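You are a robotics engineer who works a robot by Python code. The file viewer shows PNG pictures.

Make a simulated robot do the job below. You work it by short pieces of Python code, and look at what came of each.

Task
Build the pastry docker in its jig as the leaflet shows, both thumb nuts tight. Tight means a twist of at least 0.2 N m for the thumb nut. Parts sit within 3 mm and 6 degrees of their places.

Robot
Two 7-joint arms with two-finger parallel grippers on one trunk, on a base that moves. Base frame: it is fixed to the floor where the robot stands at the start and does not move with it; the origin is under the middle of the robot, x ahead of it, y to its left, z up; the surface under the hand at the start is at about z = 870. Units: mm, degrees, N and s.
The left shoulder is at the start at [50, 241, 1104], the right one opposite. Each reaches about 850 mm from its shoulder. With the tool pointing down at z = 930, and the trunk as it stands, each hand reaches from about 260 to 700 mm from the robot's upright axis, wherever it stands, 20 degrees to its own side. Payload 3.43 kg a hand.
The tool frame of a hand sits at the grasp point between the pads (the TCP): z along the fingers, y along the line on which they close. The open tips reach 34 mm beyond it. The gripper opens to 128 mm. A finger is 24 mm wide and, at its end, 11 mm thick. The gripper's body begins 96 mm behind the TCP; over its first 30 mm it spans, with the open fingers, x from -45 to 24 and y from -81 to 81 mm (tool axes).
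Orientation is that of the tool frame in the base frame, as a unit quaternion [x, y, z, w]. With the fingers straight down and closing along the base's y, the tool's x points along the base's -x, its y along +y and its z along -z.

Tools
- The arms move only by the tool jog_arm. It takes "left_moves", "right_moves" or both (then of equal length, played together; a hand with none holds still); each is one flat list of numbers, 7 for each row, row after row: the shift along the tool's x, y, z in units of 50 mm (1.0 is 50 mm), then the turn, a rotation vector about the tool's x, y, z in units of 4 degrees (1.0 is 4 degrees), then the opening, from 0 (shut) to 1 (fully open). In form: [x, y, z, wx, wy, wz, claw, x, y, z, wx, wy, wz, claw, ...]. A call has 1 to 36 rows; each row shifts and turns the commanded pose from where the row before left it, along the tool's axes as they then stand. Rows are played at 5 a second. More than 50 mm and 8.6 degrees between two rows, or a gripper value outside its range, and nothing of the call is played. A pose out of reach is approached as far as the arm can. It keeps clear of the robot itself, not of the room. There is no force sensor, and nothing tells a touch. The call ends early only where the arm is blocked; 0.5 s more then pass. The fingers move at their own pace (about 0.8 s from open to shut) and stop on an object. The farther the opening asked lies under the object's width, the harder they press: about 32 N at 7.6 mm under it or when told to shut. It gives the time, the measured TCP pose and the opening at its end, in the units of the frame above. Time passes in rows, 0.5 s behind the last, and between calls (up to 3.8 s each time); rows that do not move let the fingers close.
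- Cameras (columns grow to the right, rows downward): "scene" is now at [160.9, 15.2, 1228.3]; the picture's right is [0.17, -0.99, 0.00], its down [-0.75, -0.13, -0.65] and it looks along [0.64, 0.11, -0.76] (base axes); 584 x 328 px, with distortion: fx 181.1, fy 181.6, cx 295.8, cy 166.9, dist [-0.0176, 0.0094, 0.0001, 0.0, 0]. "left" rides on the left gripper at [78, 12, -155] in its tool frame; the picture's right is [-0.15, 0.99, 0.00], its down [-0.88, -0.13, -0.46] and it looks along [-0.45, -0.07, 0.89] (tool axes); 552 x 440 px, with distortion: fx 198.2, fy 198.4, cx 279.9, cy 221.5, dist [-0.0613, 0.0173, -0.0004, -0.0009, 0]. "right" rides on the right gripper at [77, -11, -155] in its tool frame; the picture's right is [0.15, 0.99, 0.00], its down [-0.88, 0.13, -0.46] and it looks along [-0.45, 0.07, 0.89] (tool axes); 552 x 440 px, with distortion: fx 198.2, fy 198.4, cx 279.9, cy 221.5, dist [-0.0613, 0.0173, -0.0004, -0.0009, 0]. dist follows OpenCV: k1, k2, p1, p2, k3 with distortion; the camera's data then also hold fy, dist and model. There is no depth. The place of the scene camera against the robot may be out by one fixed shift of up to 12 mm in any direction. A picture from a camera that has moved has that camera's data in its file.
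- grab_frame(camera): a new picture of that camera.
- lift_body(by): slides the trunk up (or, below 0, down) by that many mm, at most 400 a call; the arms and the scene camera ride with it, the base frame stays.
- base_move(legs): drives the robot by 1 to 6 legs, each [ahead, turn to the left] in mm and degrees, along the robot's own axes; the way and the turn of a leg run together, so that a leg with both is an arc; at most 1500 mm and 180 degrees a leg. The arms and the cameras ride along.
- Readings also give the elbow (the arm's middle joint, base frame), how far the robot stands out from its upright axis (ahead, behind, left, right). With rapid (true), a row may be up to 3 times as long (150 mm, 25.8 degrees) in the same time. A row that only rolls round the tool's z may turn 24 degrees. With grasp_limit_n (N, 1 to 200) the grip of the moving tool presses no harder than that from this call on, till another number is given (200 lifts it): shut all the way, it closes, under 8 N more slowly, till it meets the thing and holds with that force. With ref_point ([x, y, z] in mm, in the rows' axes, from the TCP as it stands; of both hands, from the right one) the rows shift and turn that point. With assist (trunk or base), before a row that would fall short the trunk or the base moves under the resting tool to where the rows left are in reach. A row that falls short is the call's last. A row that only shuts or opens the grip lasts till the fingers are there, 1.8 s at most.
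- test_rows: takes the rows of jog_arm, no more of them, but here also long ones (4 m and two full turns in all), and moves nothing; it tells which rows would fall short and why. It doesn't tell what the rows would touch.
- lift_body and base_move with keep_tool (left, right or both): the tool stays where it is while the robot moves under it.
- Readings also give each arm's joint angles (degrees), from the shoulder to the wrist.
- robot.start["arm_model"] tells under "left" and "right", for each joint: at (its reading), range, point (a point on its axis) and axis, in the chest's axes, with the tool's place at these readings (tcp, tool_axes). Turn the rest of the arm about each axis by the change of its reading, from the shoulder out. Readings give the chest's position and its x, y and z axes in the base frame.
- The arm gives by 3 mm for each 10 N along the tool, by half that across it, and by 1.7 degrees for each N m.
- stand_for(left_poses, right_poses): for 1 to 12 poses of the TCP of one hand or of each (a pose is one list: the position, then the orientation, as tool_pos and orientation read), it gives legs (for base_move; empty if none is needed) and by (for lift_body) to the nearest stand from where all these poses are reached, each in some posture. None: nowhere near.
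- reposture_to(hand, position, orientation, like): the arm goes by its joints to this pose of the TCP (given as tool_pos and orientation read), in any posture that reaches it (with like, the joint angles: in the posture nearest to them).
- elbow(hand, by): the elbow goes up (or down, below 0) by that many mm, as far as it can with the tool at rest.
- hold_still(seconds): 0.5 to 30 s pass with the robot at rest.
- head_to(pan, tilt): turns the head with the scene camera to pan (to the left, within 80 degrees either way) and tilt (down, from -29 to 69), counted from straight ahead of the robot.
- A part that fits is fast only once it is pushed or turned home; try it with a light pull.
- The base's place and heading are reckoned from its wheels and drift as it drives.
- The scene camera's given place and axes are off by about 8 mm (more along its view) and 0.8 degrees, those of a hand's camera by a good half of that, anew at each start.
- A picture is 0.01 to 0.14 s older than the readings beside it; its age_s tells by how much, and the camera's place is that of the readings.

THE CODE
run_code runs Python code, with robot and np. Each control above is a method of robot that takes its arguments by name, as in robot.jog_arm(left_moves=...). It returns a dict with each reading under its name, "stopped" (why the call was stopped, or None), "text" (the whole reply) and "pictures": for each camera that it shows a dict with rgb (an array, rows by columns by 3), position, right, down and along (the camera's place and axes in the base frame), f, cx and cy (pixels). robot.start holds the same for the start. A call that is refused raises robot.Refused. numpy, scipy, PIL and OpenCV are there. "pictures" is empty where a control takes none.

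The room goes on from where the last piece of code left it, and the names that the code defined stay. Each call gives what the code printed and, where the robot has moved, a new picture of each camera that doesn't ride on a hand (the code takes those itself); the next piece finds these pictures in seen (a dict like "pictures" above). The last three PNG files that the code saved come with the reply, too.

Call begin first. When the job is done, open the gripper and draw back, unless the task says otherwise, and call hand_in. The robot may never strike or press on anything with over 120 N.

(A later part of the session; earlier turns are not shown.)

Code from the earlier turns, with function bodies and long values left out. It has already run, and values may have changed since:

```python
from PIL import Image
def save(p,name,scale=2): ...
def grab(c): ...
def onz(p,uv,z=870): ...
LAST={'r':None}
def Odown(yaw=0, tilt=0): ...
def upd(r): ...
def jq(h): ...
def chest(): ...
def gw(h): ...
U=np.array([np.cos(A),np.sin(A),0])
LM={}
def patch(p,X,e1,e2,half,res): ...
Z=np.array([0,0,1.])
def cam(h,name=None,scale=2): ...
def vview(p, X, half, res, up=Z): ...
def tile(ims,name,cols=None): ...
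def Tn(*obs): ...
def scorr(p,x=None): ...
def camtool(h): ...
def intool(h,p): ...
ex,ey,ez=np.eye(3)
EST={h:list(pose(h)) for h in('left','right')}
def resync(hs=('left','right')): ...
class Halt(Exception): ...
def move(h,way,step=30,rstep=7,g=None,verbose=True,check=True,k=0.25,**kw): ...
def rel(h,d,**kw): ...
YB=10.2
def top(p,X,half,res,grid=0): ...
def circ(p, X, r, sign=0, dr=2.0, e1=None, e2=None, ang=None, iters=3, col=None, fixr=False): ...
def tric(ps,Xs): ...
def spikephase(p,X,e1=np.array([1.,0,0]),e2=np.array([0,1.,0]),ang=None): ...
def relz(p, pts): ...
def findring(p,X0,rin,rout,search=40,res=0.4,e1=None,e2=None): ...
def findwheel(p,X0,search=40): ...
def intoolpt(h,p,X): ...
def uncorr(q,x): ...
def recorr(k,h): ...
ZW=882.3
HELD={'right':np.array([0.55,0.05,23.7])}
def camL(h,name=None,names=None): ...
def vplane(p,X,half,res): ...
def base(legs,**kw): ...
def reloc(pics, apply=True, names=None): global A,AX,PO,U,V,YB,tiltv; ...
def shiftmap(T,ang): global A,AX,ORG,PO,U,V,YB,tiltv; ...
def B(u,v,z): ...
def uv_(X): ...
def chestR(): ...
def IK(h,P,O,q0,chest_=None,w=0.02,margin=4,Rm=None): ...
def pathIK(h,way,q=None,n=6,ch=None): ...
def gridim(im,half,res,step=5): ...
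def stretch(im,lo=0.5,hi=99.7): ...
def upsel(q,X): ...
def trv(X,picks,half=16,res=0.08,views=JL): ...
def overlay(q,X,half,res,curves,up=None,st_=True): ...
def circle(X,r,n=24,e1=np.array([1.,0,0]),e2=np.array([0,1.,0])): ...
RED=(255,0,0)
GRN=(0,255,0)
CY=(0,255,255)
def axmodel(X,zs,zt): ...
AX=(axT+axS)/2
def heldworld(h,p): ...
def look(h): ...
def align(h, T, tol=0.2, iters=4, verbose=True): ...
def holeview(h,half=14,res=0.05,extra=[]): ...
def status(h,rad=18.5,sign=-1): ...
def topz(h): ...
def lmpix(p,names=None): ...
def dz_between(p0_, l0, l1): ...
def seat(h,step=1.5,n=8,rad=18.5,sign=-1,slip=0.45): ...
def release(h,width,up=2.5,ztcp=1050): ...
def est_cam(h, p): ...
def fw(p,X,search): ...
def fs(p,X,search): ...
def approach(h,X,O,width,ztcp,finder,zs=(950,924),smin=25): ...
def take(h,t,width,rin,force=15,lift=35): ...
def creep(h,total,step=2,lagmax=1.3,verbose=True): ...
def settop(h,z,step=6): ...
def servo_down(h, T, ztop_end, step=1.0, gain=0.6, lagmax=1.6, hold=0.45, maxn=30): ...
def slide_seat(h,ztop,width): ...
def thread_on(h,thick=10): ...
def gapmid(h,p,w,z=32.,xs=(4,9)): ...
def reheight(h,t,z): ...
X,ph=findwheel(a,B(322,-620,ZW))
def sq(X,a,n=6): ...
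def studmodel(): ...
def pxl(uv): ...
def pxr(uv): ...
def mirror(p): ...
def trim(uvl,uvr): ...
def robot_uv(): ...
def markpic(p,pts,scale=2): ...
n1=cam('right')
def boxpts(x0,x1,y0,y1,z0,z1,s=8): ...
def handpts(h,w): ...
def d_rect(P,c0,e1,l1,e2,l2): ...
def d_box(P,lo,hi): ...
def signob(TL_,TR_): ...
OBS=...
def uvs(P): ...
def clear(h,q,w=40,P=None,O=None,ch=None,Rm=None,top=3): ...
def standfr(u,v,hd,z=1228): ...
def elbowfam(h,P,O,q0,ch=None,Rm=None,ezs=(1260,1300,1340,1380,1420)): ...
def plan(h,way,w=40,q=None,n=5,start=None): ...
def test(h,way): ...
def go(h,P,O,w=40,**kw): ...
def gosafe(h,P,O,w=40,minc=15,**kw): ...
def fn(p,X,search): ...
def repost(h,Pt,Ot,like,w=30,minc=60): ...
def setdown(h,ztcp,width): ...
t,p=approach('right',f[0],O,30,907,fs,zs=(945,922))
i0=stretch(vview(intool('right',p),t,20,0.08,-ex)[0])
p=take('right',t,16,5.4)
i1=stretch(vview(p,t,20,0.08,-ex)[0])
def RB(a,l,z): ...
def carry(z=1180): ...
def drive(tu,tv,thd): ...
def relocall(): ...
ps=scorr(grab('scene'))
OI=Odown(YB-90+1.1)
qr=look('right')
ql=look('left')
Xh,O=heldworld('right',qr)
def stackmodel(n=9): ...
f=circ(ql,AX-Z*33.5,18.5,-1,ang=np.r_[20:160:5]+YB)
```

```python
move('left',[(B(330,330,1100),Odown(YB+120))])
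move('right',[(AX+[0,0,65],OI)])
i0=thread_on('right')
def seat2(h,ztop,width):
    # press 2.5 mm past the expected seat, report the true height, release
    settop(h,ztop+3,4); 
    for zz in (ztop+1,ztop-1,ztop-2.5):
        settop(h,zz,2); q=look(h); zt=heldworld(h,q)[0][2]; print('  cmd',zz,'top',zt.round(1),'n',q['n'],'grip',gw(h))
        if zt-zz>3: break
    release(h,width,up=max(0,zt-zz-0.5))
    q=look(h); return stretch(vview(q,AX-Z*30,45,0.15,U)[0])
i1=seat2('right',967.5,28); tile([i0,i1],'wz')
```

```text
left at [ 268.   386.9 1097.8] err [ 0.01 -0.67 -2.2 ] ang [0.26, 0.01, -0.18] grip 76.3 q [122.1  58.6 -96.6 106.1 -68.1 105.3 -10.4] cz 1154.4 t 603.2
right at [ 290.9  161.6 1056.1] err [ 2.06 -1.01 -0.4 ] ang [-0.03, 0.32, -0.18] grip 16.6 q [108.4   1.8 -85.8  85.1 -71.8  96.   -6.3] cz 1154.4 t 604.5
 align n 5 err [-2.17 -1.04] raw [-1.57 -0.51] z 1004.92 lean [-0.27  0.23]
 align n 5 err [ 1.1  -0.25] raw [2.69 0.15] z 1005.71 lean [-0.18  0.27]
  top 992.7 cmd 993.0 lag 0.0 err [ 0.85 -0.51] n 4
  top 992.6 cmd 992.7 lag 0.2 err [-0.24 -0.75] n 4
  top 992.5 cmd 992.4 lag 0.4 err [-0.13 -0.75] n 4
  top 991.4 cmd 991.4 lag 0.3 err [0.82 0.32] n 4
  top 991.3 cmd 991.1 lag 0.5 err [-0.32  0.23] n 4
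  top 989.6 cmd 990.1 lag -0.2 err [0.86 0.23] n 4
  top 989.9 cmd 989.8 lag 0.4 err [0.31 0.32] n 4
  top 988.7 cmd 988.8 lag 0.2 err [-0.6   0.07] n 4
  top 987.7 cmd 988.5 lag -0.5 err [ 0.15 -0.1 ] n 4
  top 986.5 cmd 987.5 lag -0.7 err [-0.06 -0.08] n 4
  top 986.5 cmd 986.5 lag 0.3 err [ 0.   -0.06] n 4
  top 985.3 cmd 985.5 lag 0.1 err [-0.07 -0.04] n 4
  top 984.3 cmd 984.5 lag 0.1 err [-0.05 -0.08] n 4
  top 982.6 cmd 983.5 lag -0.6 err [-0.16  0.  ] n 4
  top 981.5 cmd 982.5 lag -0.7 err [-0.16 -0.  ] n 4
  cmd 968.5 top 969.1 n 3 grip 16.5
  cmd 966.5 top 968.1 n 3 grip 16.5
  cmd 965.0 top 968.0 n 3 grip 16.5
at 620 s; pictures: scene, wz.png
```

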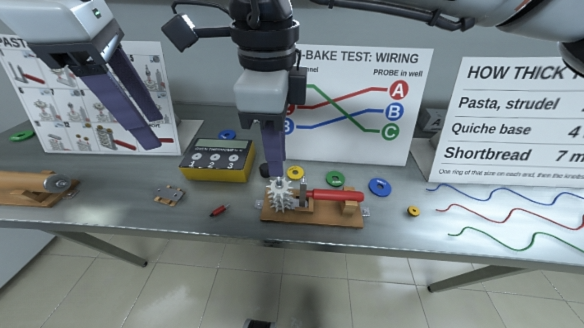

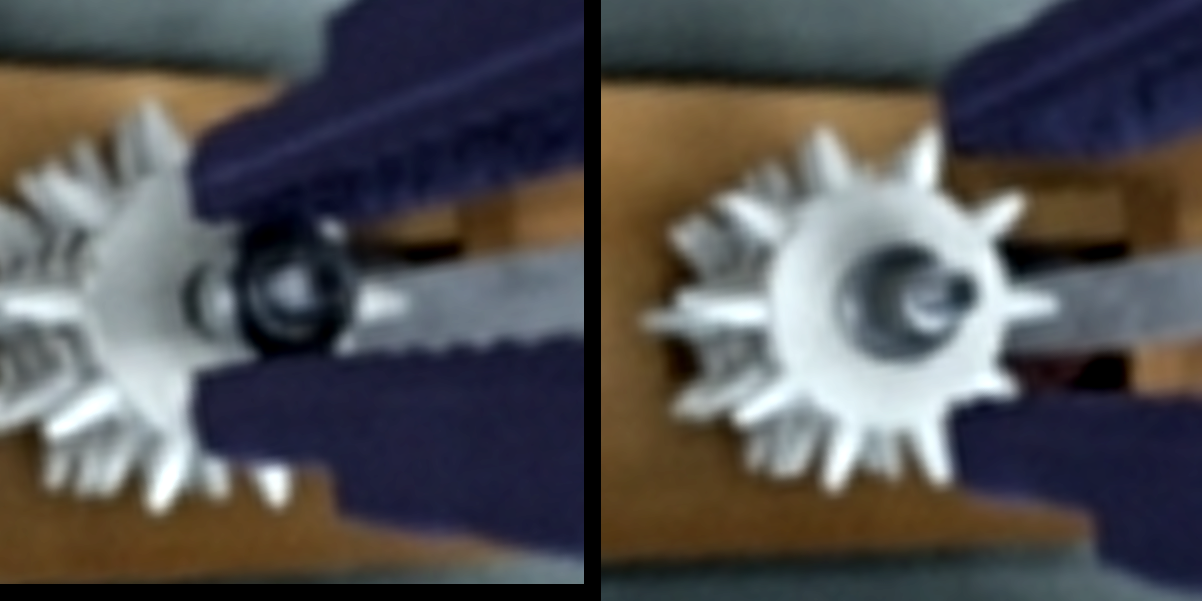

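```python
move('right',[(B(320,-150,1100),OI)])
upd(robot.lift_body(by=72)); resync(); carry()
base([[65,0],[0,-35]]); print(robot_uv())
robot.head_to(pan=45,tilt=40); pics=relocall(); print(robot_uv())
move('left',[(B(500,310,1200),Odown(YB+150,-10))],g=68/128)
n1=cam('left'); Xw,ph=findwheel(n1,B(665,244,ZW)); save(n1,'w.png',2)
for k in range(-2,4):
    yaw=ph+18-90; yaw+=36*round((YB+30-yaw)/36)+36*k; O=Odown(yaw); print(round(yaw-YB))
    plan('left',[(B(640,300,1150),O),(B(650,290,990),O),(Xw+Z*(945-ZW),O),(Xw+Z*(906-ZW),O)],68)
```

```text
right at [ 343.3  -83.8 1100.6] err [-0.47  2.72  0.6 ] ang [0.31, 0.19, -0.18] grip 27.6 q [114.5  44.2 -85.6 106.1 -66.2 104.9 -25.5] cz 1152.3 t 622.1
[124.   49.1 -94.7 109.9 -61.4 102.1   3.1] [119.1  48.9 -88.5 109.9 -63.6 104.9   4.4]
base [-19.3, 41.1, -25.5] [449.0, 280.0, 525.0, 522.0] t 628.8
(np.float64(-14.482066289022667), np.float64(40.32857080029558), np.float64(-35.7745653031659))
reloc 19 [-1.18 -1.86  0.15] rms px 0.26
(np.float64(-13.041228708721382), np.float64(43.19118740913636), np.float64(-35.924183828312174))
Traceback (most recent call last):
  File "code100", line 6, in <module>
    move('left',[(B(500,310,1200),Odown(YB+150,-10))],g=68/128)
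    ~~~~^^^^^^^^^^^^^^^^^^^^^^^^^^^^^^^^^^^^^^^^^^^^^^^^^^^^^^^
  File "code29", line 21, in move
    if 'every row is in reach' not in t: raise Halt(t)
                                         ^^^^^^^^^^^^^
Halt: left hand would fall short: row 1 (row 1: joint 1, 6 at its end (1 is at the shoulder); short by 124.0 mm and 25.0 degrees; another posture of the arm reaches the last pose; with assist the robot looks for a place from which the rows are in reach)
at 630 s; pictures: scene
```

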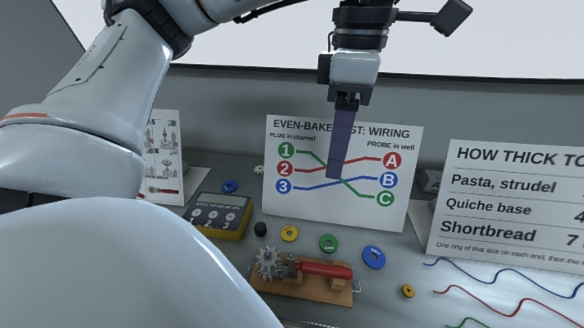

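```python
ways=[(B(430,150,1110),Odown(YB+90)),(B(540,310,1090),Odown(YB+90))]
plan('left',ways,68); move('left',ways,g=68/128)
n1=cam('left'); Xw,ph=findwheel(n1,B(665,244,ZW)); save(n1,'w.png',2)
for k in range(-2,4):
    yaw=ph+18-90; yaw+=36*round((YB+30-yaw)/36)+36*k; O=Odown(yaw); print(round(yaw-YB))
    plan('left',[(B(560,320,1000),O),(B(655,300,945),O),(Xw+Z*(940-ZW),O),(Xw+Z*(906-ZW),O)],68)
```

```text
[ 430.  150. 1110.] q [124.  84. -97. 130. -70. 107.  -5.] err 0.0 elbow [ 386.  432. 1250.] (81, 'fingers', 'wiring')
[ 540.  310. 1090.] q [113. 101. -90. 107. -88. 113. -48.] err 0.0 elbow [ 322.  481. 1209.] (49, 'fingers', 'wiring')
left at [ 476.6  405.1 1089.6] err [ 0.26  1.53 -0.4 ] ang [0.13, 0.34, -0.04] grip 67.4 q [116.6 100.7 -92.7 105.9 -88.  114.1 -48.3] cz 1220.9 t 633.3
wheel [615.18 368.52 882.3 ] [670.2  250.41 882.3 ] score 111 r 5.3 e 0.09 phase 3.6 23.2
-43
[ 560.  320. 1000.] q [  64.  103.  -66.  113.  -90.   87. -170.] err 29.9 elbow [ 317.  483. 1251.] (56, 'body', 'leaf')
[655. 300. 945.] q [ -24.  101.    6.   96.  -90.   70. -170.] err 37.6 elbow [ 384.  431. 1268.] (41, 'cam', 'leaf')
[670. 250. 940.] q [ -60.  102.   45.   90.  -90.   74. -170.] err 36.1 elbow [ 409.  408. 1250.] (26, 'wrist', 'wiring')
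[670. 250. 906.] q [ -64.  104.   43.   89.  -90.   68. -170.] err 30.4 elbow [ 414.  401. 1246.] (13, 'wrist', 'wiring')
-7
[ 560.  320. 1000.] q [ 110.  103. -103.  105.  -93.   97. -149.] err 0.0 elbow [ 312.  486. 1198.] (55, 'body', 'leaf')
[655. 300. 945.] q [ 103.   85. -112.   80.  -87.   82. -157.] err 0.0 elbow [ 388.  432. 1224.] (29, 'wrist', 'frame')
[670. 250. 940.] q [ 101.   77. -112.   77.  -85.   79. -152.] err 0.0 elbow [ 416.  401. 1230.] (18, 'wrist', 'frame')
[670. 250. 906.] q [  97.   76. -114.   75.  -84.   74. -153.] err 0.0 elbow [ 420.  395. 1224.] (23, 'wrist', 'frame')
29
[ 560.  320. 1000.] q [ 110.  103. -103.  105.  -93.   97. -113.] err 0.0 elbow [ 312.  486. 1198.] (55, 'body', 'leaf')
[655. 300. 945.] q [ 103.   85. -112.   80.  -87.   82. -121.] err 0.0 elbow [ 388.  432. 1224.] (29, 'wrist', 'frame')
[670. 250. 940.] q [ 101.   77. -113.   77.  -85.   79. -116.] err 0.0 elbow [ 416.  401. 1230.] (13, 'cam', 'wiring')
[670. 250. 906.] q [  97.   76. -114.   75.  -84.   74. -117.] err 0.0 elbow [ 420.  395. 1224.] (13, 'cam', 'wiring')
65
[ 560.  320. 1000.] q [ 111.  103. -104.  105.  -93.   97.  -77.] err 0.0 elbow [ 312.  486. 1198.] (72, 'body', 'leaf')
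[655. 300. 945.] q [ 103.   85. -112.   80.  -87.   82.  -85.] err 0.0 elbow [ 388.  432. 1224.] (26, 'cam', 'wiring')
[670. 250. 940.] q [ 101.   77. -113.   77.  -85.   79.  -80.] err 0.0 elbow [ 416.  401. 1230.] (-3, 'cam', 'wiring')
[670. 250. 906.] q [  97.   76. -114.   75.  -84.   74.  -81.] err 0.0 elbow [ 420.  395. 1224.] (-3, 'cam', 'wiring')
101
[ 560.  320. 1000.] q [ 111.  103. -104.  105.  -93.   97.  -41.] err 0.0 elbow [ 312.  486. 1198.] (49, 'cam', 'wiring')
[655. 300. 945.] q [ 103.   85. -112.   80.  -87.   82.  -49.] err 0.0 elbow [ 388.  432. 1224.] (21, 'cam', 'wiring')
[670. 250. 940.] q [ 101.   77. -113.   77.  -85.   79.  -44.] err 0.0 elbow [ 416.  401. 1230.] (18, 'wrist', 'frame')
[670. 250. 906.] q [  97.   76. -114.   75.  -84.   74.  -45.] err 0.0 elbow [ 420.  395. 1224.] (22, 'body', 'wall')
137
[ 560.  320. 1000.] q [ 111.  103. -104.  105.  -93.   97.   -5.] err 0.0 elbow [ 312.  486. 1198.] (49, 'cam', 'wiring')
[655. 300. 945.] q [ 104.   85. -112.   80.  -87.   82.  -13.] err 0.0 elbow [ 388.  432. 1224.] (22, 'cam', 'wall')
[670. 250. 940.] q [ 101.   77. -113.   77.  -85.   79.   -8.] err 0.0 elbow [ 416.  401. 1230.] (7, 'cam', 'wall')
[670. 250. 906.] q [  97.   76. -115.   75.  -84.   74.   -9.] err 0.0 elbow [ 420.  395. 1224.] (7, 'cam', 'wall')
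at 633 s; pictures: scene, w.png
```

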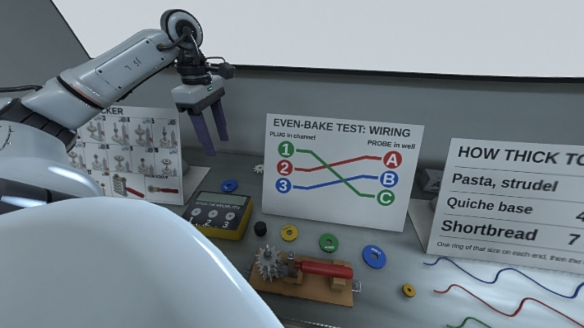

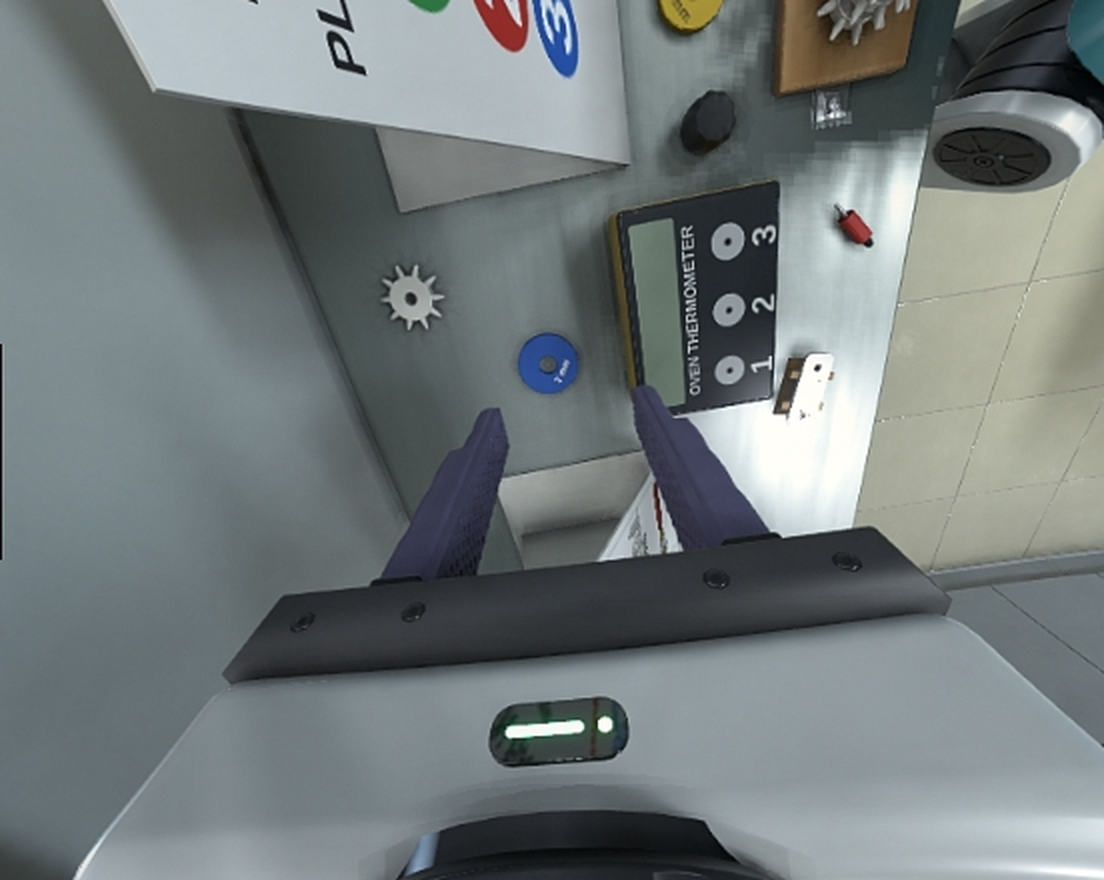

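```python
sA=seen['scene']; sA=scorr(sA)
print('wir TL',Tn((n1,2,(154,91)),(sA,1,(267,114)))[1:])
print('back edge',[uv_(onz(n1,(np.array(x)+.5)/2-.5,872)) for x in [(243,125),(330,340),(390,475)]],'outer',[uv_(onz(n1,(np.array(x)+.5)/2-.5,872)) for x in [(231,120),(322,345)]])
print('foot',uv_(onz(n1,(np.array((401,212))+.5)/2-.5,875)),'BL',uv_(onz(n1,(np.array((629,164))+.5)/2-.5,877)))
yaw=ph+18-90; yaw+=36*round((YB+101-yaw)/36); O=Odown(yaw)
plan('left',[(B(560,330,1000),O),(B(640,330,940),O),(B(668,310,930),O),(Xw+Z*(930-ZW),O),(Xw+Z*(906-ZW),O)],68)
```

```text
wir TL (array([ 620.72,  181.61, 1132.42]), [0.7, 0.7])
back edge [array([764.29, 102.52, 872.  ]), array([763.42, 273.86, 872.  ]), array([758.  , 427.77, 872.  ])] outer [array([772.03,  98.02, 872.  ]), array([773.24, 277.04, 872.  ])]
foot [659.23 182.8  875.  ] BL [469.15 179.92 877.  ]
[ 560.  330. 1000.] q [ 111.  104. -103.  104.  -93.   98.  -43.] err 0.0 elbow [ 307.  488. 1196.] (58, 'cam', 'wiring')
[640. 330. 940.] q [ 105.   90. -113.   82.  -89.   82.  -51.] err 0.0 elbow [ 368.  450. 1218.] (45, 'cam', 'wiring')
[668. 310. 930.] q [ 102.   83. -115.   74.  -85.   78.  -52.] err 0.0 elbow [ 396.  424. 1225.] (23, 'body', 'wall')
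[670. 250. 930.] q [ 101.   77. -115.   76.  -84.   77.  -44.] err 0.0 elbow [ 417.  399. 1230.] (22, 'body', 'wall')
[670. 250. 906.] q [  98.   76. -116.   75.  -83.   73.  -45.] err 0.0 elbow [ 420.  395. 1226.] (22, 'body', 'wall')
at 633 s; pictures: none, as the robot has not moved
```

```python
OBS['wiring']=signob((620.7,181.6,1134),(620,-240,1134))
OBS['wall']=lambda P:np.minimum(771.,775-0.012*P[:,1])-P[:,0]
for dy in (101,-7):
    yaw=ph+18-90; yaw+=36*round((YB+dy-yaw)/36); O=Odown(yaw); print(dy)
    plan('left',[(B(560,330,1000),O),(B(640,335,940),O),(B(670,320,928),O),(Xw+Z*(928-ZW),O),(Xw+Z*(906-ZW),O)],68)
```

```text
101
[ 560.  330. 1000.] q [ 111.  104. -103.  104.  -93.   98.  -43.] err 0.0 elbow [ 307.  488. 1196.] (53, 'cam', 'wiring')
[640. 335. 940.] q [ 105.   91. -113.   82.  -89.   82.  -52.] err 0.0 elbow [ 366.  452. 1217.] (40, 'cam', 'wiring')
[670. 320. 928.] q [ 102.   83. -115.   73.  -85.   78.  -54.] err 0.0 elbow [ 395.  425. 1224.] (29, 'wrist', 'frame')
[670. 250. 928.] q [ 101.   77. -115.   76.  -84.   77.  -44.] err 0.0 elbow [ 417.  399. 1230.] (27, 'cam', 'wiring')
[670. 250. 906.] q [  98.   76. -116.   75.  -83.   73.  -45.] err 0.0 elbow [ 420.  395. 1226.] (24, 'wrist', 'wiring')
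-7
[ 560.  330. 1000.] q [ 110.  104. -103.  104.  -93.   98. -151.] err 0.0 elbow [ 307.  488. 1196.] (45, 'body', 'leaf')
[640. 335. 940.] q [ 105.   91. -113.   82.  -89.   82. -160.] err 0.0 elbow [ 366.  452. 1217.] (40, 'body', 'leaf')
[670. 320. 928.] q [ 102.   83. -115.   73.  -85.   78. -162.] err 0.0 elbow [ 395.  425. 1224.] (29, 'wrist', 'frame')
[670. 250. 928.] q [ 101.   77. -115.   76.  -84.   77. -152.] err 0.0 elbow [ 417.  399. 1229.] (27, 'wrist', 'frame')
[670. 250. 906.] q [  98.   76. -116.   75.  -83.   73. -153.] err 0.0 elbow [ 420.  395. 1226.] (24, 'wrist', 'wiring')
at 633 s; pictures: none, as the robot has not moved
```

```python
yaw=ph+18-90; yaw+=36*round((YB+101-yaw)/36); O=Odown(yaw)
for P in [B(560,330,1000),B(640,335,940),B(670,320,928),Xw+Z*(928-ZW)]: gosafe('left',P,O,68,step=15)
t,p=approach('left',Xw,O,68,906,fw,zs=(924,)); print(spikephase(est_cam('left',p),EST['left'][0]+EST['left'][1]@t-Z*4),yaw%36)
p=take('left',t,55,5.3,lift=22); g=circ(p,HELD['left'],18.5,-1); print(g); save(p,'w.png',2)
for P in [B(670,320,928),B(640,335,942),B(560,330,1000)]: gosafe('left',P,O,55,step=15)
```

```text
left at [ 490.7  428.  1002.1] err [-1.69  1.14  2.1 ] ang [0.06, 0.09, -0.14] grip 67.4 q [ 114.5  104.8 -105.7  103.8  -94.    99.4  -43.4] cz 1219.9 t 635.7
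   uv [ 559.6  330.4 1000.5] elbow [ 306.  487. 1191.] [(54, 'cam', 'wiring'), (62, 'body', 'leaf'), (85, 'flange', 'leaf')]
left at [570.  447.5 941.1] err [-0.16  1.25  1.1 ] ang [-0.13, 0.22, -0.21] grip 67.4 q [ 107.2   90.8 -114.7   81.2  -88.9   82.8  -52.5] cz 1219.9 t 637.5
   uv [640.  335.3 940.3] elbow [ 363.  451. 1218.] [(41, 'cam', 'wiring'), (44, 'wrist', 'frame'), (47, 'forearm', 'frame')]
left at [602.  439.  930.1] err [-0.38  2.07  2.1 ] ang [0.09, -0.06, -0.14] grip 67.4 q [ 103.5   83.6 -116.    73.1  -84.9   78.3  -54.2] cz 1219.9 t 638.4
   uv [670.  320.5 928.5] elbow [ 392.  424. 1224.] [(29, 'wrist', 'frame'), (29, 'forearm', 'frame'), (30, 'body', 'wall')]
left at [615.7 368.3 928.7] err [ 0.52 -0.22  0.7 ] ang [0.13, -0.22, -0.05] grip 67.4 q [ 102.7   76.8 -117.1   76.7  -83.9   76.2  -44.3] cz 1223.5 t 639.9
   uv [670.3 250.3 928.2] elbow [ 417.  397. 1231.] [(27, 'cam', 'wiring'), (27, 'wrist', 'frame'), (30, 'wrist', 'wiring')]
 z 924 part [669.45 249.4  882.3 ] moved [-0.56 -1.13] score 99 r 5.56 e 0.09 cam z 923.9 read z 924.3
 z 906 part [669.2  251.01 882.3 ] moved [-0.54  1.53] score 103 r 5.6 e 0.08 cam z 904.4 read z 904.4
 in tool [-1.62  0.79 23.7 ]
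(np.float64(3.264665655934207), np.float64(17.196240953031914)) 3.649313953384521
 grip 54.8
 held (array([-0.97,  0.95, 23.7 ]), np.float64(5.676497056701379), 0.09057482348538763) grip 54.8
(array([-1.  ,  1.02, 23.7 ]), np.float64(18.417425243675517), 0.1329293020058634)
left at [601.4 437.5 928.8] err [-0.98  0.57  0.8 ] ang [-0.09, 0.06, 0.21] grip 54.8 q [ 101.5   83.3 -114.5   72.8  -84.7   78.1  -53.7] cz 1223.5 t 645.3
   uv [669.8 320.2 928.2] elbow [ 397.  426. 1225.] [(28, 'wrist', 'frame'), (29, 'forearm', 'frame'), (31, 'body', 'wall')]
left at [569.1 445.6 942.5] err [-1.06 -0.65  0.5 ] ang [0.0, 0.0, 0.21] grip 54.8 q [ 103.7   90.8 -111.7   81.7  -89.    82.2  -51.6] cz 1223.5 t 646.4
   uv [639.7 334.9 942.1] elbow [ 364.  451. 1222.] [(41, 'cam', 'wiring'), (44, 'wrist', 'frame'), (47, 'forearm', 'frame')]
left at [ 492.3  425.9 1000.2] err [-0.09 -0.96  0.2 ] ang [0.0, 0.0, 0.21] grip 54.8 q [ 110.3  104.1 -102.   103.7  -92.8   98.8  -42.5] cz 1214.9 t 648.3
   uv [ 559.9  329.8 1000. ] elbow [ 311.  488. 1194.] [(53, 'cam', 'wiring'), (63, 'body', 'leaf'), (85, 'flange', 'leaf')]
at 648 s; pictures: scene, w.png
```

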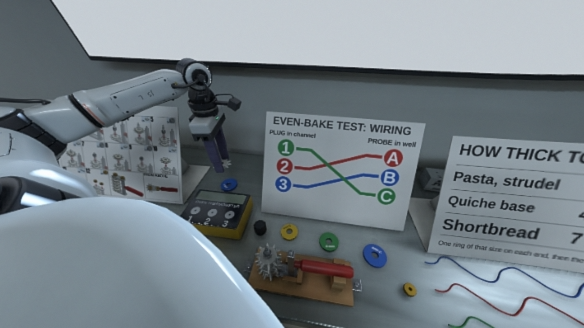

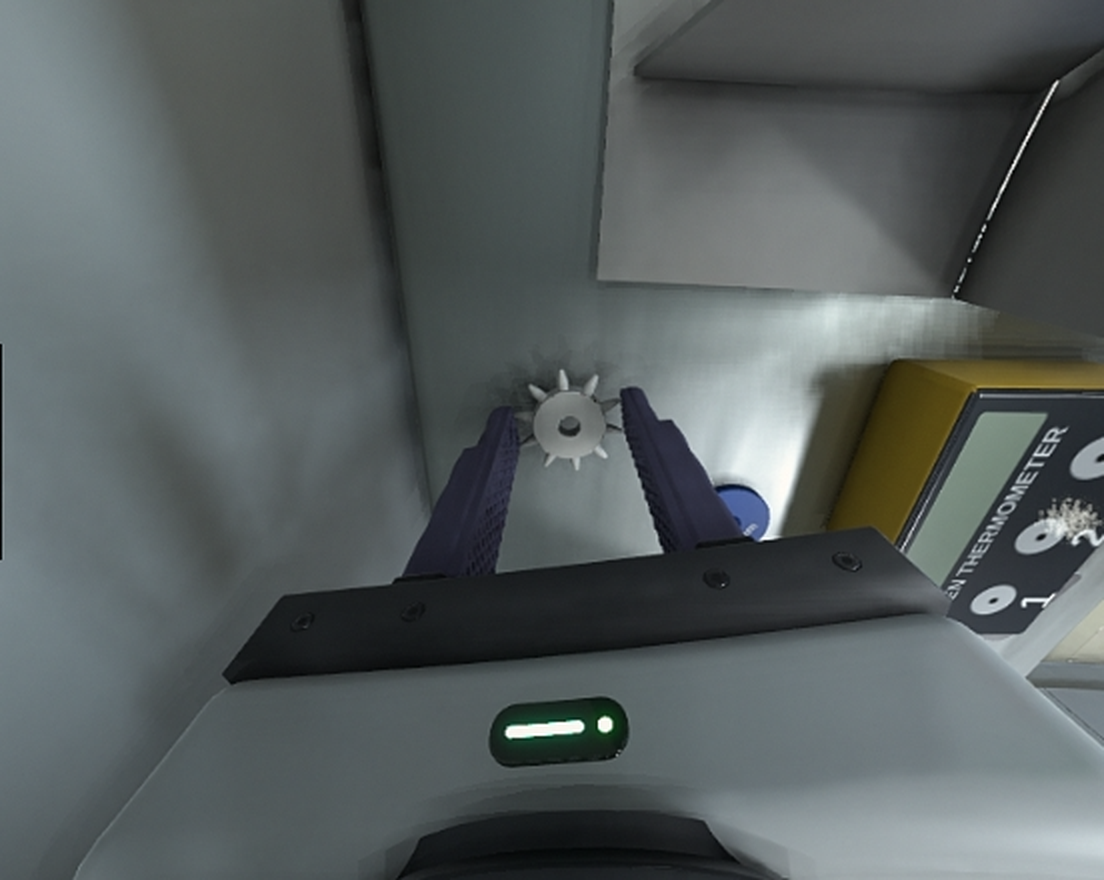

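```python
HELD['left']=reheight('left',[-1.0,0.98,23.7],22.6)
gosafe('left',B(470,270,1040),O,55,step=20); gosafe('left',B(420,60,1075),Odown(YB+90),55,step=20)
base([[0,35.5],[-62,0]]); print(robot_uv())
robot.head_to(pan=5,tilt=48); pics=relocall(); print(robot_uv(),uv_(EST['left'][0]),uv_(EST['right'][0]))
OI=Odown(YB-90+1.1); OL=Odown(YB+90+1.1)
move('left',[(B(320,260,1140),OL)])
upd(robot.lift_body(by=1150-float(chest()[2]))); resync()
move('left',[(B(320,190,1050),OL)])
move('right',[(B(310,-100,1090),Odown(YB-90,-20)),(B(315,15,1030),Odown(YB-90,-45))],g=0.6)
def twoview(h,o,rad,sg,shots=3):
    out=[]
    for i in range(shots):
        if i: rel(h,[(6,0,-4),(-6,4,4)][i%2],verbose=False)
        qh=look(h); qo=look(o); Xh,O=heldworld(h,qh); fr=circ(qh,Xh,rad,sg); fl=circ(qo,Xh,rad,sg); X,e=tric((qh,qo),(fr[0],fl[0])); out.append(intoolpt(h,qh,X)); print(qh['n'],qo['n'],out[-1],e,round(fl[1],2),round(fl[2],2))
    return np.mean(out,0),qo,X
t2,qo,Xh=twoview('left','right',5.4,1); print(HELD['left'],t2)
tile([overlay(qo,Xh,40,0.1,[(circle(Xh,5.4),RED),(circle(Xh,18.5,48),GRN),(circle(Xh-Z*10,18.5,48),CY)],up=Z)],'wz')
```

```text
left at [ 415.5  351.8 1039.5] err [ 0.77  0.24 -0.5 ] ang [0.06, 0.09, 0.27] grip 54.8 q [110.  108.2 -94.8 126.4 -86.4 105.3 -23.5] cz 1223.5 t 650.0
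   uv [ 470.2  270.  1039.9] elbow [ 288.  496. 1197.] [(86, 'fingers', 'wiring'), (100, 'body', 'wiring'), (124, 'cam', 'wiring')]
left at [ 405.3  135.8 1075.4] err [ 1.75 -0.18  0.4 ] ang [0.16, 0.01, 0.13] grip 54.8 q [110.6  67.  -94.3 127.7 -74.6  96.8   7.4] cz 1223.1 t 652.7
   uv [ 420.4   59.9 1075.1] elbow [ 441.  359. 1267.] [(85, 'fingers', 'wiring'), (129, 'body', 'wiring'), (155, 'elbow', 'leaf')]
base [-81.0, 34.4, 9.8] [448.0, 280.0, 580.0, 522.0] t 655.6
(np.float64(-74.93514152067443), np.float64(47.765414865915744), np.float64(-0.6241838283121712))
reloc 18 [ 0.52  0.42 -0.3 ] rms px 0.13
(np.float64(-75.282706712587), np.float64(44.64902710740336), np.float64(-0.3226907329806803)) [ 268.25  308.8  1075.72] [ 307.   -167.89 1180.61]
left at [ 270.2  315.3 1139.6] err [-0.08 -0.57 -0.4 ] ang [0.0, 0.0, 0.06] grip 54.8 q [111.7  51.  -87.1 111.7 -69.8 103.  -25.4] cz 1223.3 t 659.2
left at [ 280.2  247.6 1050.8] err [-2.38  0.64  0.8 ] ang [0.18, -0.15, 0.06] grip 54.8 q [110.3  40.2 -88.7 111.1 -70.3  97.9 -16.2] cz 1153.4 t 661.7
right at [ 307.9   72.5 1028.7] err [-0.52 -1.31 -1.3 ] ang [0.07, 0.1, -0.16] grip 77.3 q [ 89.6  50.1 -81.4 119.4 -68.6  55.4 -24.8] cz 1154.6 t 664.3
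4 5 [-1.37  0.56 25.11] [0.25, 0.25] 5.25 0.08
4 6 [-1.55  0.4  25.44] [0.42, 0.42] 5.14 0.09
4 5 [-1.47  0.28 25.39] [0.57, 0.57] 5.05 0.12
[-0.5   1.04 22.6 ] [-1.47  0.41 25.32]
at 665 s; pictures: scene, wz.png
```

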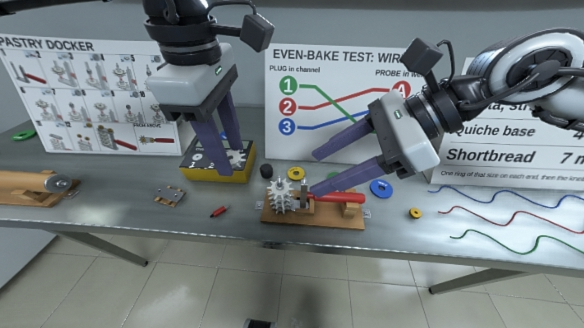

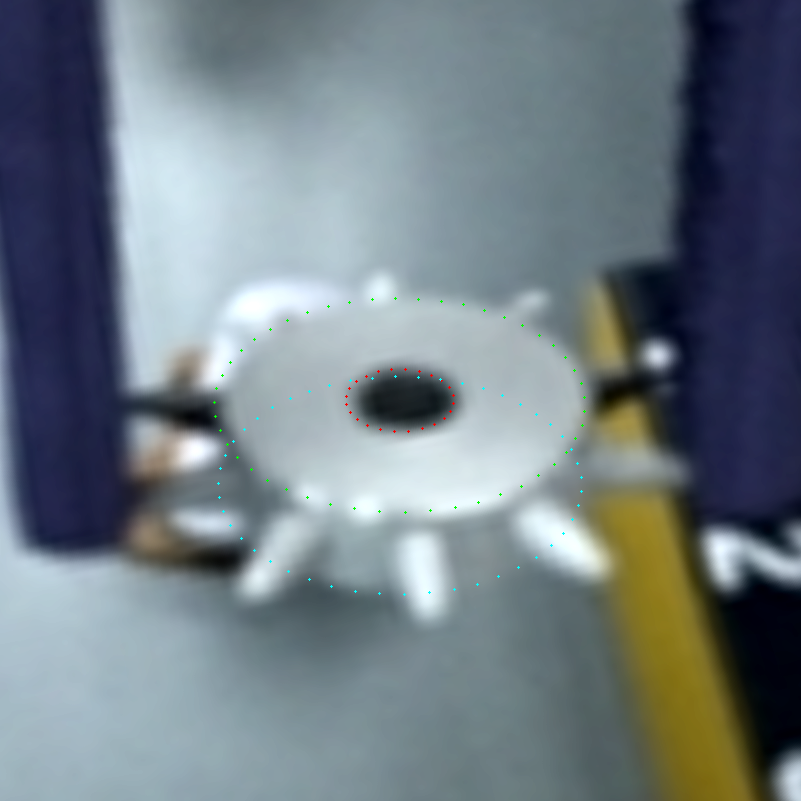

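```python
ZW=880.8; ZN=880.8
HELD['left']=reheight('left',[-1.0,0.98,23.7],24.9); HELD['left'][1]=0.7; print(HELD['left'])
move('right',[(B(310,-100,1090),Odown(YB-90,-20)),(B(330,-200,1080),OI)])
move('left',[(AX+[0,0,65],OL)])
i0=thread_on('left'); i1=seat2('left',976.5,68); tile([i0,i1],'wz')
```

```text
[-1.54  0.7  24.9 ]
right at [ 360.2 -134.2 1081. ] err [-0.77  1.01  1.  ] ang [-0.03, 0.32, 0.06] grip 77.3 q [110.1  52.8 -84.3 108.4 -70.7 106.4 -32.2] cz 1154.4 t 667.6
left at [ 289.4  162.5 1056.8] err [1.32 0.98 0.3 ] ang [-0.07, -0.09, 0.22] grip 54.8 q [110.1  25.4 -87.2 105.2 -69.3  95.9  -7.3] cz 1154.4 t 668.9
 align n 4 err [ 0.89 -2.73] raw [-0.16 -2.35] z 1005.39 lean [-0.   -0.14]
 align n 4 err [-0.14  0.29] raw [-0.63  0.24] z 1005.03 lean [-0.01 -0.08]
  top 992.7 cmd 993.0 lag 0.0 err [-0.2   0.76] n 4
  top 992.9 cmd 992.7 lag 0.4 err [-0.08  0.8 ] n 4
  top 992.7 cmd 992.4 lag 0.6 err [ 0.2  -0.11] n 4
  top 991.7 cmd 991.4 lag 0.6 err [ 0.13 -0.22] n 4
  top 991.7 cmd 990.4 lag 1.6 err [-0.75 -0.23] n 4
  top 995.3 cmd 995.0 lag 0.0 err [-0.52 -0.37] n 4
  top 995.3 cmd 994.7 lag 0.3 err [-0.4 -0.3] n 4
  top 994.9 cmd 994.4 lag 0.2 err [ 0.19 -0.15] n 4
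  top 993.2 cmd 993.4 lag -0.5 err [ 0.37 -0.05] n 4
  top 992.4 cmd 992.4 lag -0.3 err [ 0.1 -0.4] n 4
  top 991.2 cmd 991.4 lag -0.5 err [ 0.23 -0.2 ] n 4
  top 990.2 cmd 990.4 lag -0.5 err [-0.15  0.87] n 4
  top 990.1 cmd 990.1 lag -0.3 err [0.01 0.92] n 4
  top 990.0 cmd 989.8 lag -0.1 err [ 0.27 -0.05] n 4
  top 988.3 cmd 988.8 lag -0.8 err [ 0.28 -0.24] n 4
  top 988.2 cmd 987.8 lag 0.1 err [ 0.3  -0.25] n 4
  top 986.8 cmd 986.8 lag -0.3 err [ 0.18 -0.12] n 4
  top 985.7 cmd 985.8 lag -0.4 err [-0.55 -0.4 ] n 4
  top 985.5 cmd 985.5 lag -0.2 err [-0.12  0.13] n 4
  top 985.6 cmd 984.5 lag 0.8 err [-0.12  0.05] n 4
  top 983.2 cmd 983.5 lag -0.6 err [0.18 0.07] n 4
  top 983.2 cmd 982.5 lag 0.4 err [0.13 0.11] n 4
  top 982.1 cmd 981.5 lag 0.3 err [0.15 0.17] n 4
  cmd 977.5 top 977.8 n 4 grip 54.8
  cmd 975.5 top 976.5 n 4 grip 54.8
  cmd 974.0 top 976.5 n 4 grip 54.8
at 686 s; pictures: scene, wz.png
```

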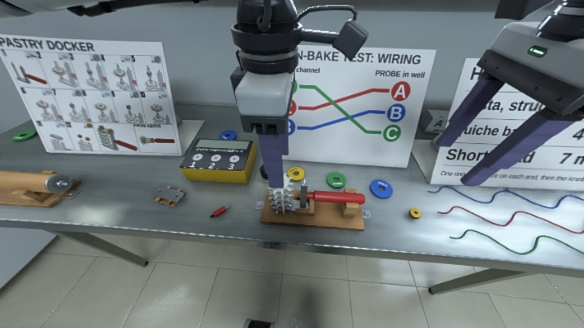

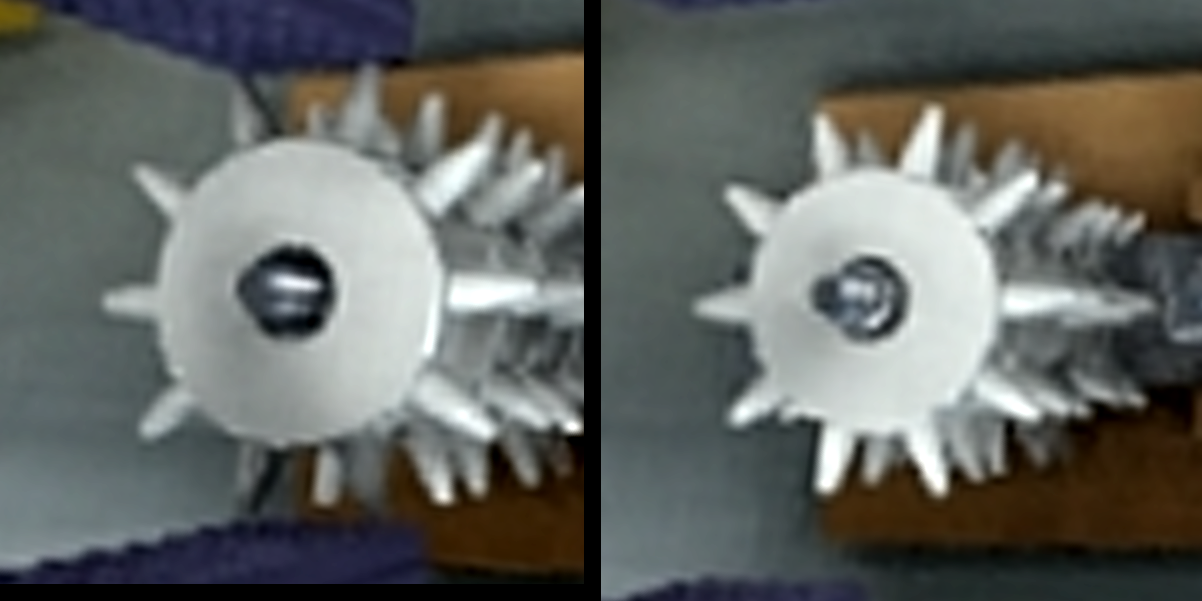

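```python
PV=[]
for P,O in [(B(309,392,975),Odown(YB+180)),(B(309,392,975),Odown(YB+90)),(B(309,440,945),Odown(YB+90,0)),(B(309,400,965),Odown(YB+90,-35))]:
    move('left',[(B(310,250,1050),OL)] if len(PV)==0 else [(P,O)],g=0.5,verbose=False)
    if len(PV)==0: move('left',[(P+Z*60,O),(P,O)],verbose=False)
    q=look('left'); PV.append(q); print(q['n'])
tile([stretch(top(q,B(309,392,886),55,0.14)) for q in PV],'wz',2)
```

```text
3
4
0
6
at 697 s; pictures: scene, wz.png
```

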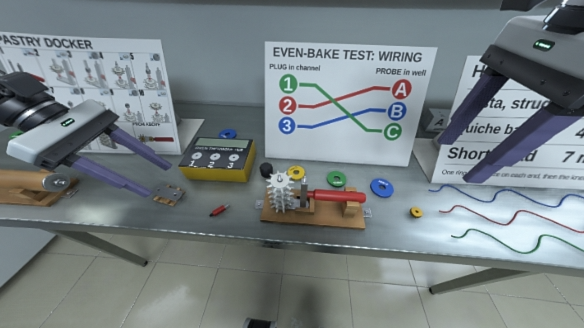

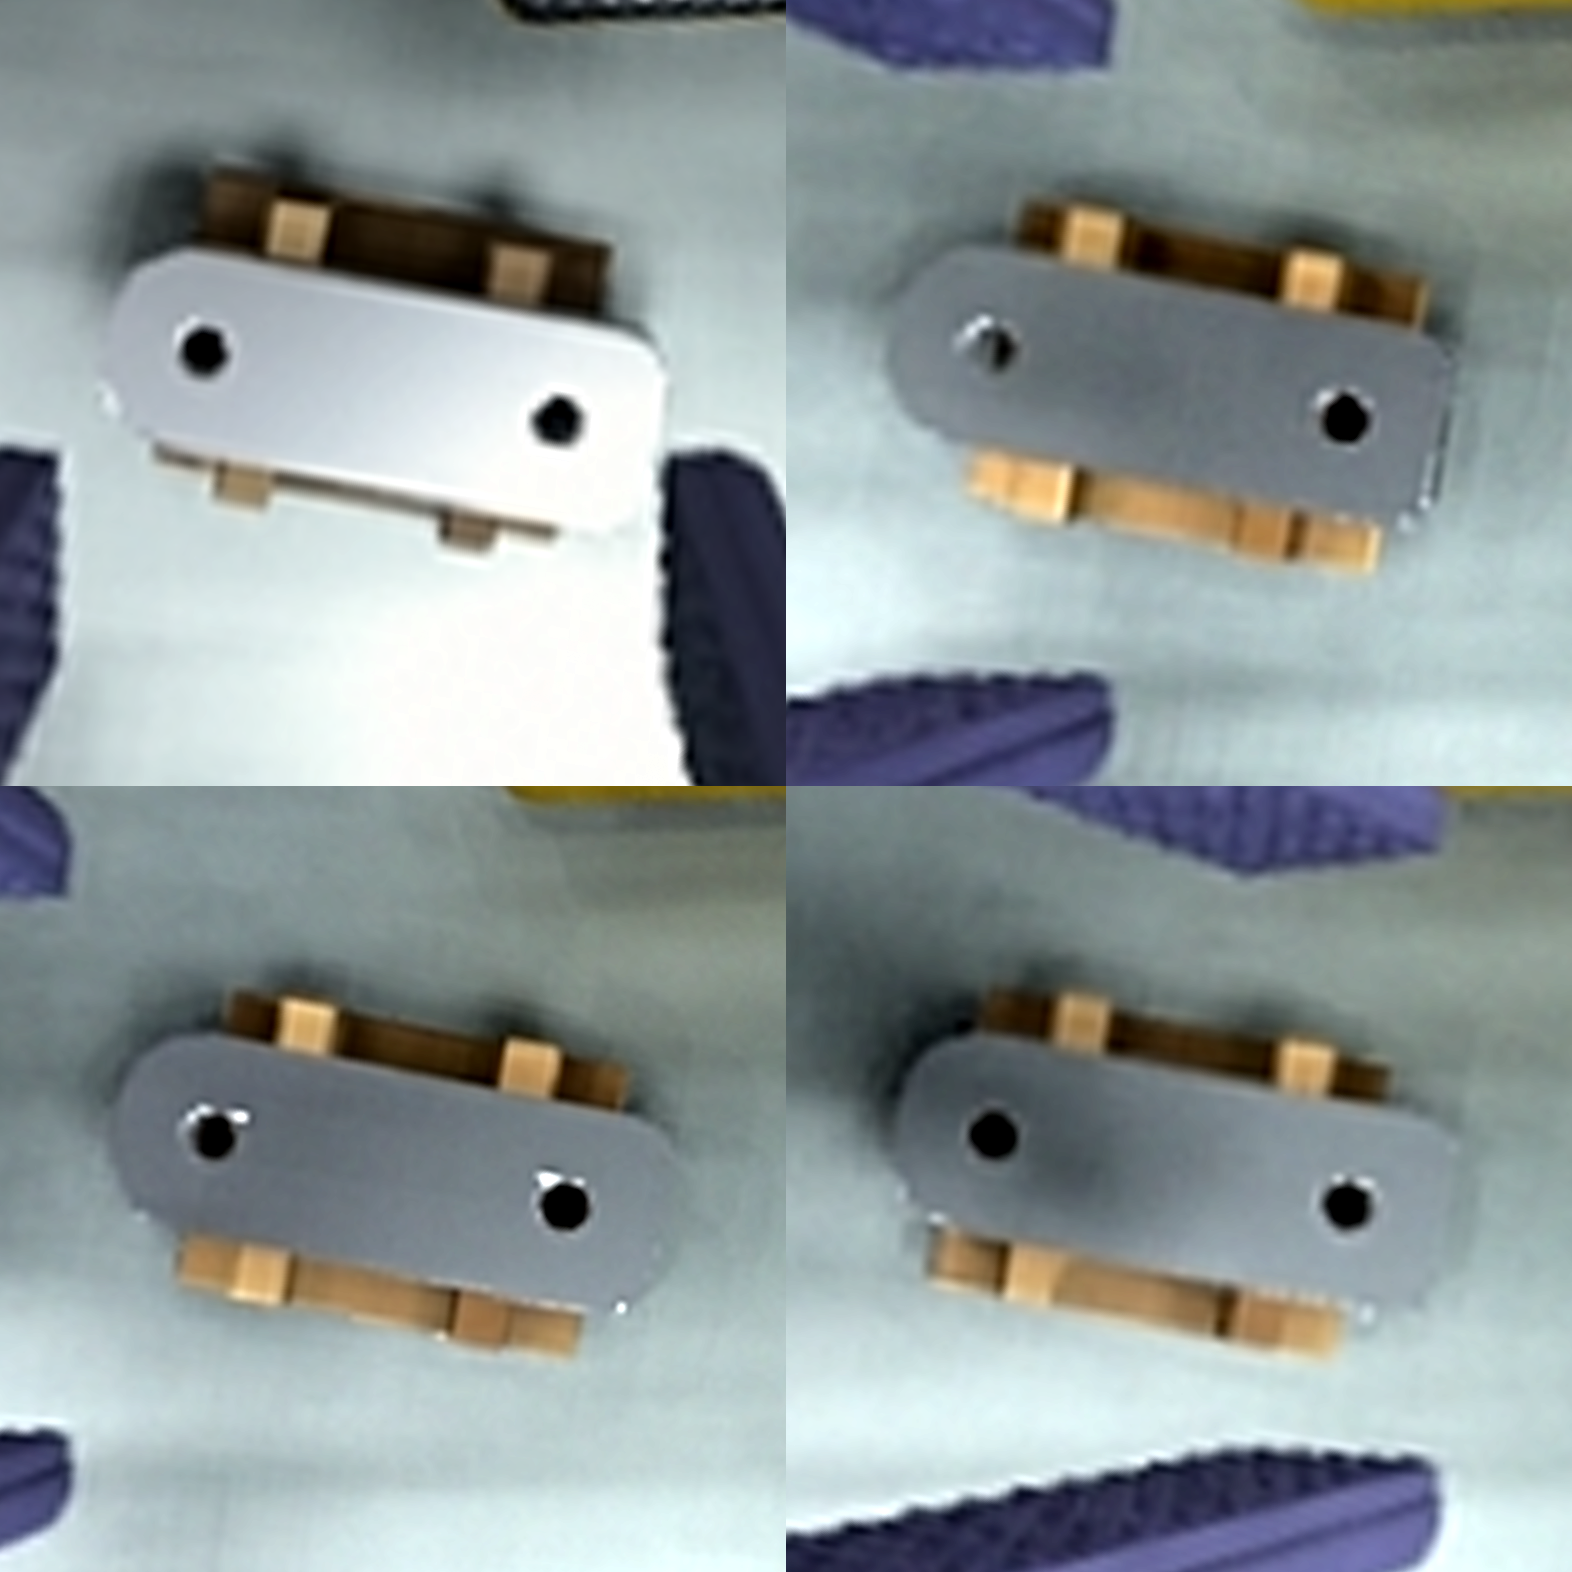

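```python
Ov=Odown(YB+183.5,-55)
ways=[(B(320,450,1060),Odown(YB+150,-20)),(B(400,640,1030),Ov),(B(425,770,985),Ov)]
plan('left',ways,128); print(test('left',ways))
```

```text
[ 320.  450. 1060.] q [105.  90. -80. 113. -78.  94.  -4.] err 0.0 elbow [  -5.  591. 1158.] (86, 'fingers', 'leaf')
[ 400.  640. 1030.] q [102. 106. -96. 102. -91.  41.  -1.] err 0.0 elbow [ -89.  585. 1133.] (72, 'fingers', 'leaf')
[425. 770. 985.] q [ 104.   93. -109.   63.  -53.   39.  -45.] err 0.0 elbow [ -17.  592. 1144.] (20, 'fingers', 'leaf')
every row is in reach
at 697 s; pictures: scene
```

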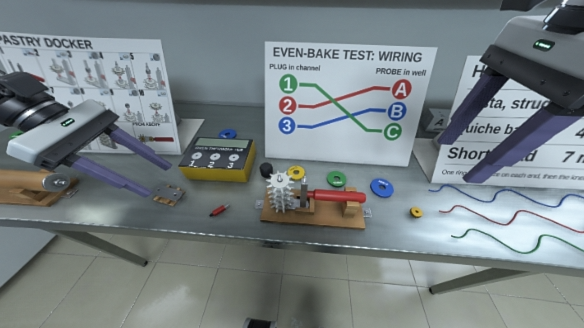

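```python
move('left',[(B(312,410,1030),Odown(YB+110,-25))]+ways[:2],g=1.0); La=cam('left')
gosafe('left',B(412,775,990),Ov,128,step=15); Lb=cam('left')
gosafe('left',B(420,660,990),Ov,128,step=15); Lc=cam('left')
TLs=B(574,865,1136); TRs=B(600.5,446,1136); e1=(TRs-TLs)/np.linalg.norm(TRs-TLs); nn=np.cross(Z,e1); nn*=np.sign(nn@U); dn=-nn*0.5-Z*0.866
def leafv(p,x,y,half,res): return stretch(np.clip(patch(p,TLs+e1*x+dn*y,e1,dn,half,res)[0],0,255),0.2,97)
tile([leafv(Lb,85,255,75,0.17)[180:700],leafv(Lc,210,255,75,0.17)[180:700],leafv(Lc,300,255,75,0.17)[180:700],leafv(Lb,90,90,75,0.17)[180:700]],'wz',2)
move('left',[(B(380,640,1040),Ov),(B(320,450,1060),Odown(YB+150,-20))])
```

```text
left at [ 281.6  704.7 1030.6] err [-0.65  0.68  0.6 ] ang [-0.22, -0.06, -0.02] grip 128.0 q [101.5 106.5 -94.4 101.8 -90.3  42.2  -1.6] cz 1145.2 t 700.8
left at [269.7 838.5 989.7] err [-0.63 -0.53 -0.3 ] ang [-0.07, 0.05, -0.06] grip 128.0 q [ 101.7   95.2 -104.    64.3  -55.1   41.2  -44. ] cz 1145.3 t 703.2
   uv [411.8 774.9 989.9] elbow [ -28.  593. 1138.] [(34, 'fingers', 'leaf'), (158, 'body', 'leaf'), (183, 'flange', 'leaf')]
left at [298.  726.4 991.7] err [-0.42 -0.82  1.7 ] ang [-0.01, -0.04, 0.09] grip 128.0 q [ 94.2 102.5 -96.   95.  -85.6  33.3  -6.6] cz 1141.8 t 705.2
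   uv [419.9 659.8 990.4] elbow [ -70.  590. 1134.] [(34, 'fingers', 'leaf'), (158, 'body', 'leaf'), (183, 'flange', 'leaf')]
left at [ 237.9  502.2 1061.1] err [ 1.01 -0.71  1.1 ] ang [0.13, -0.02, -0.1] grip 128.0 q [ 93.3  89.6 -66.8 113.6 -77.7  94.2  -3.3] cz 1147.4 t 707.6
at 708 s; pictures: scene, wz.png
```

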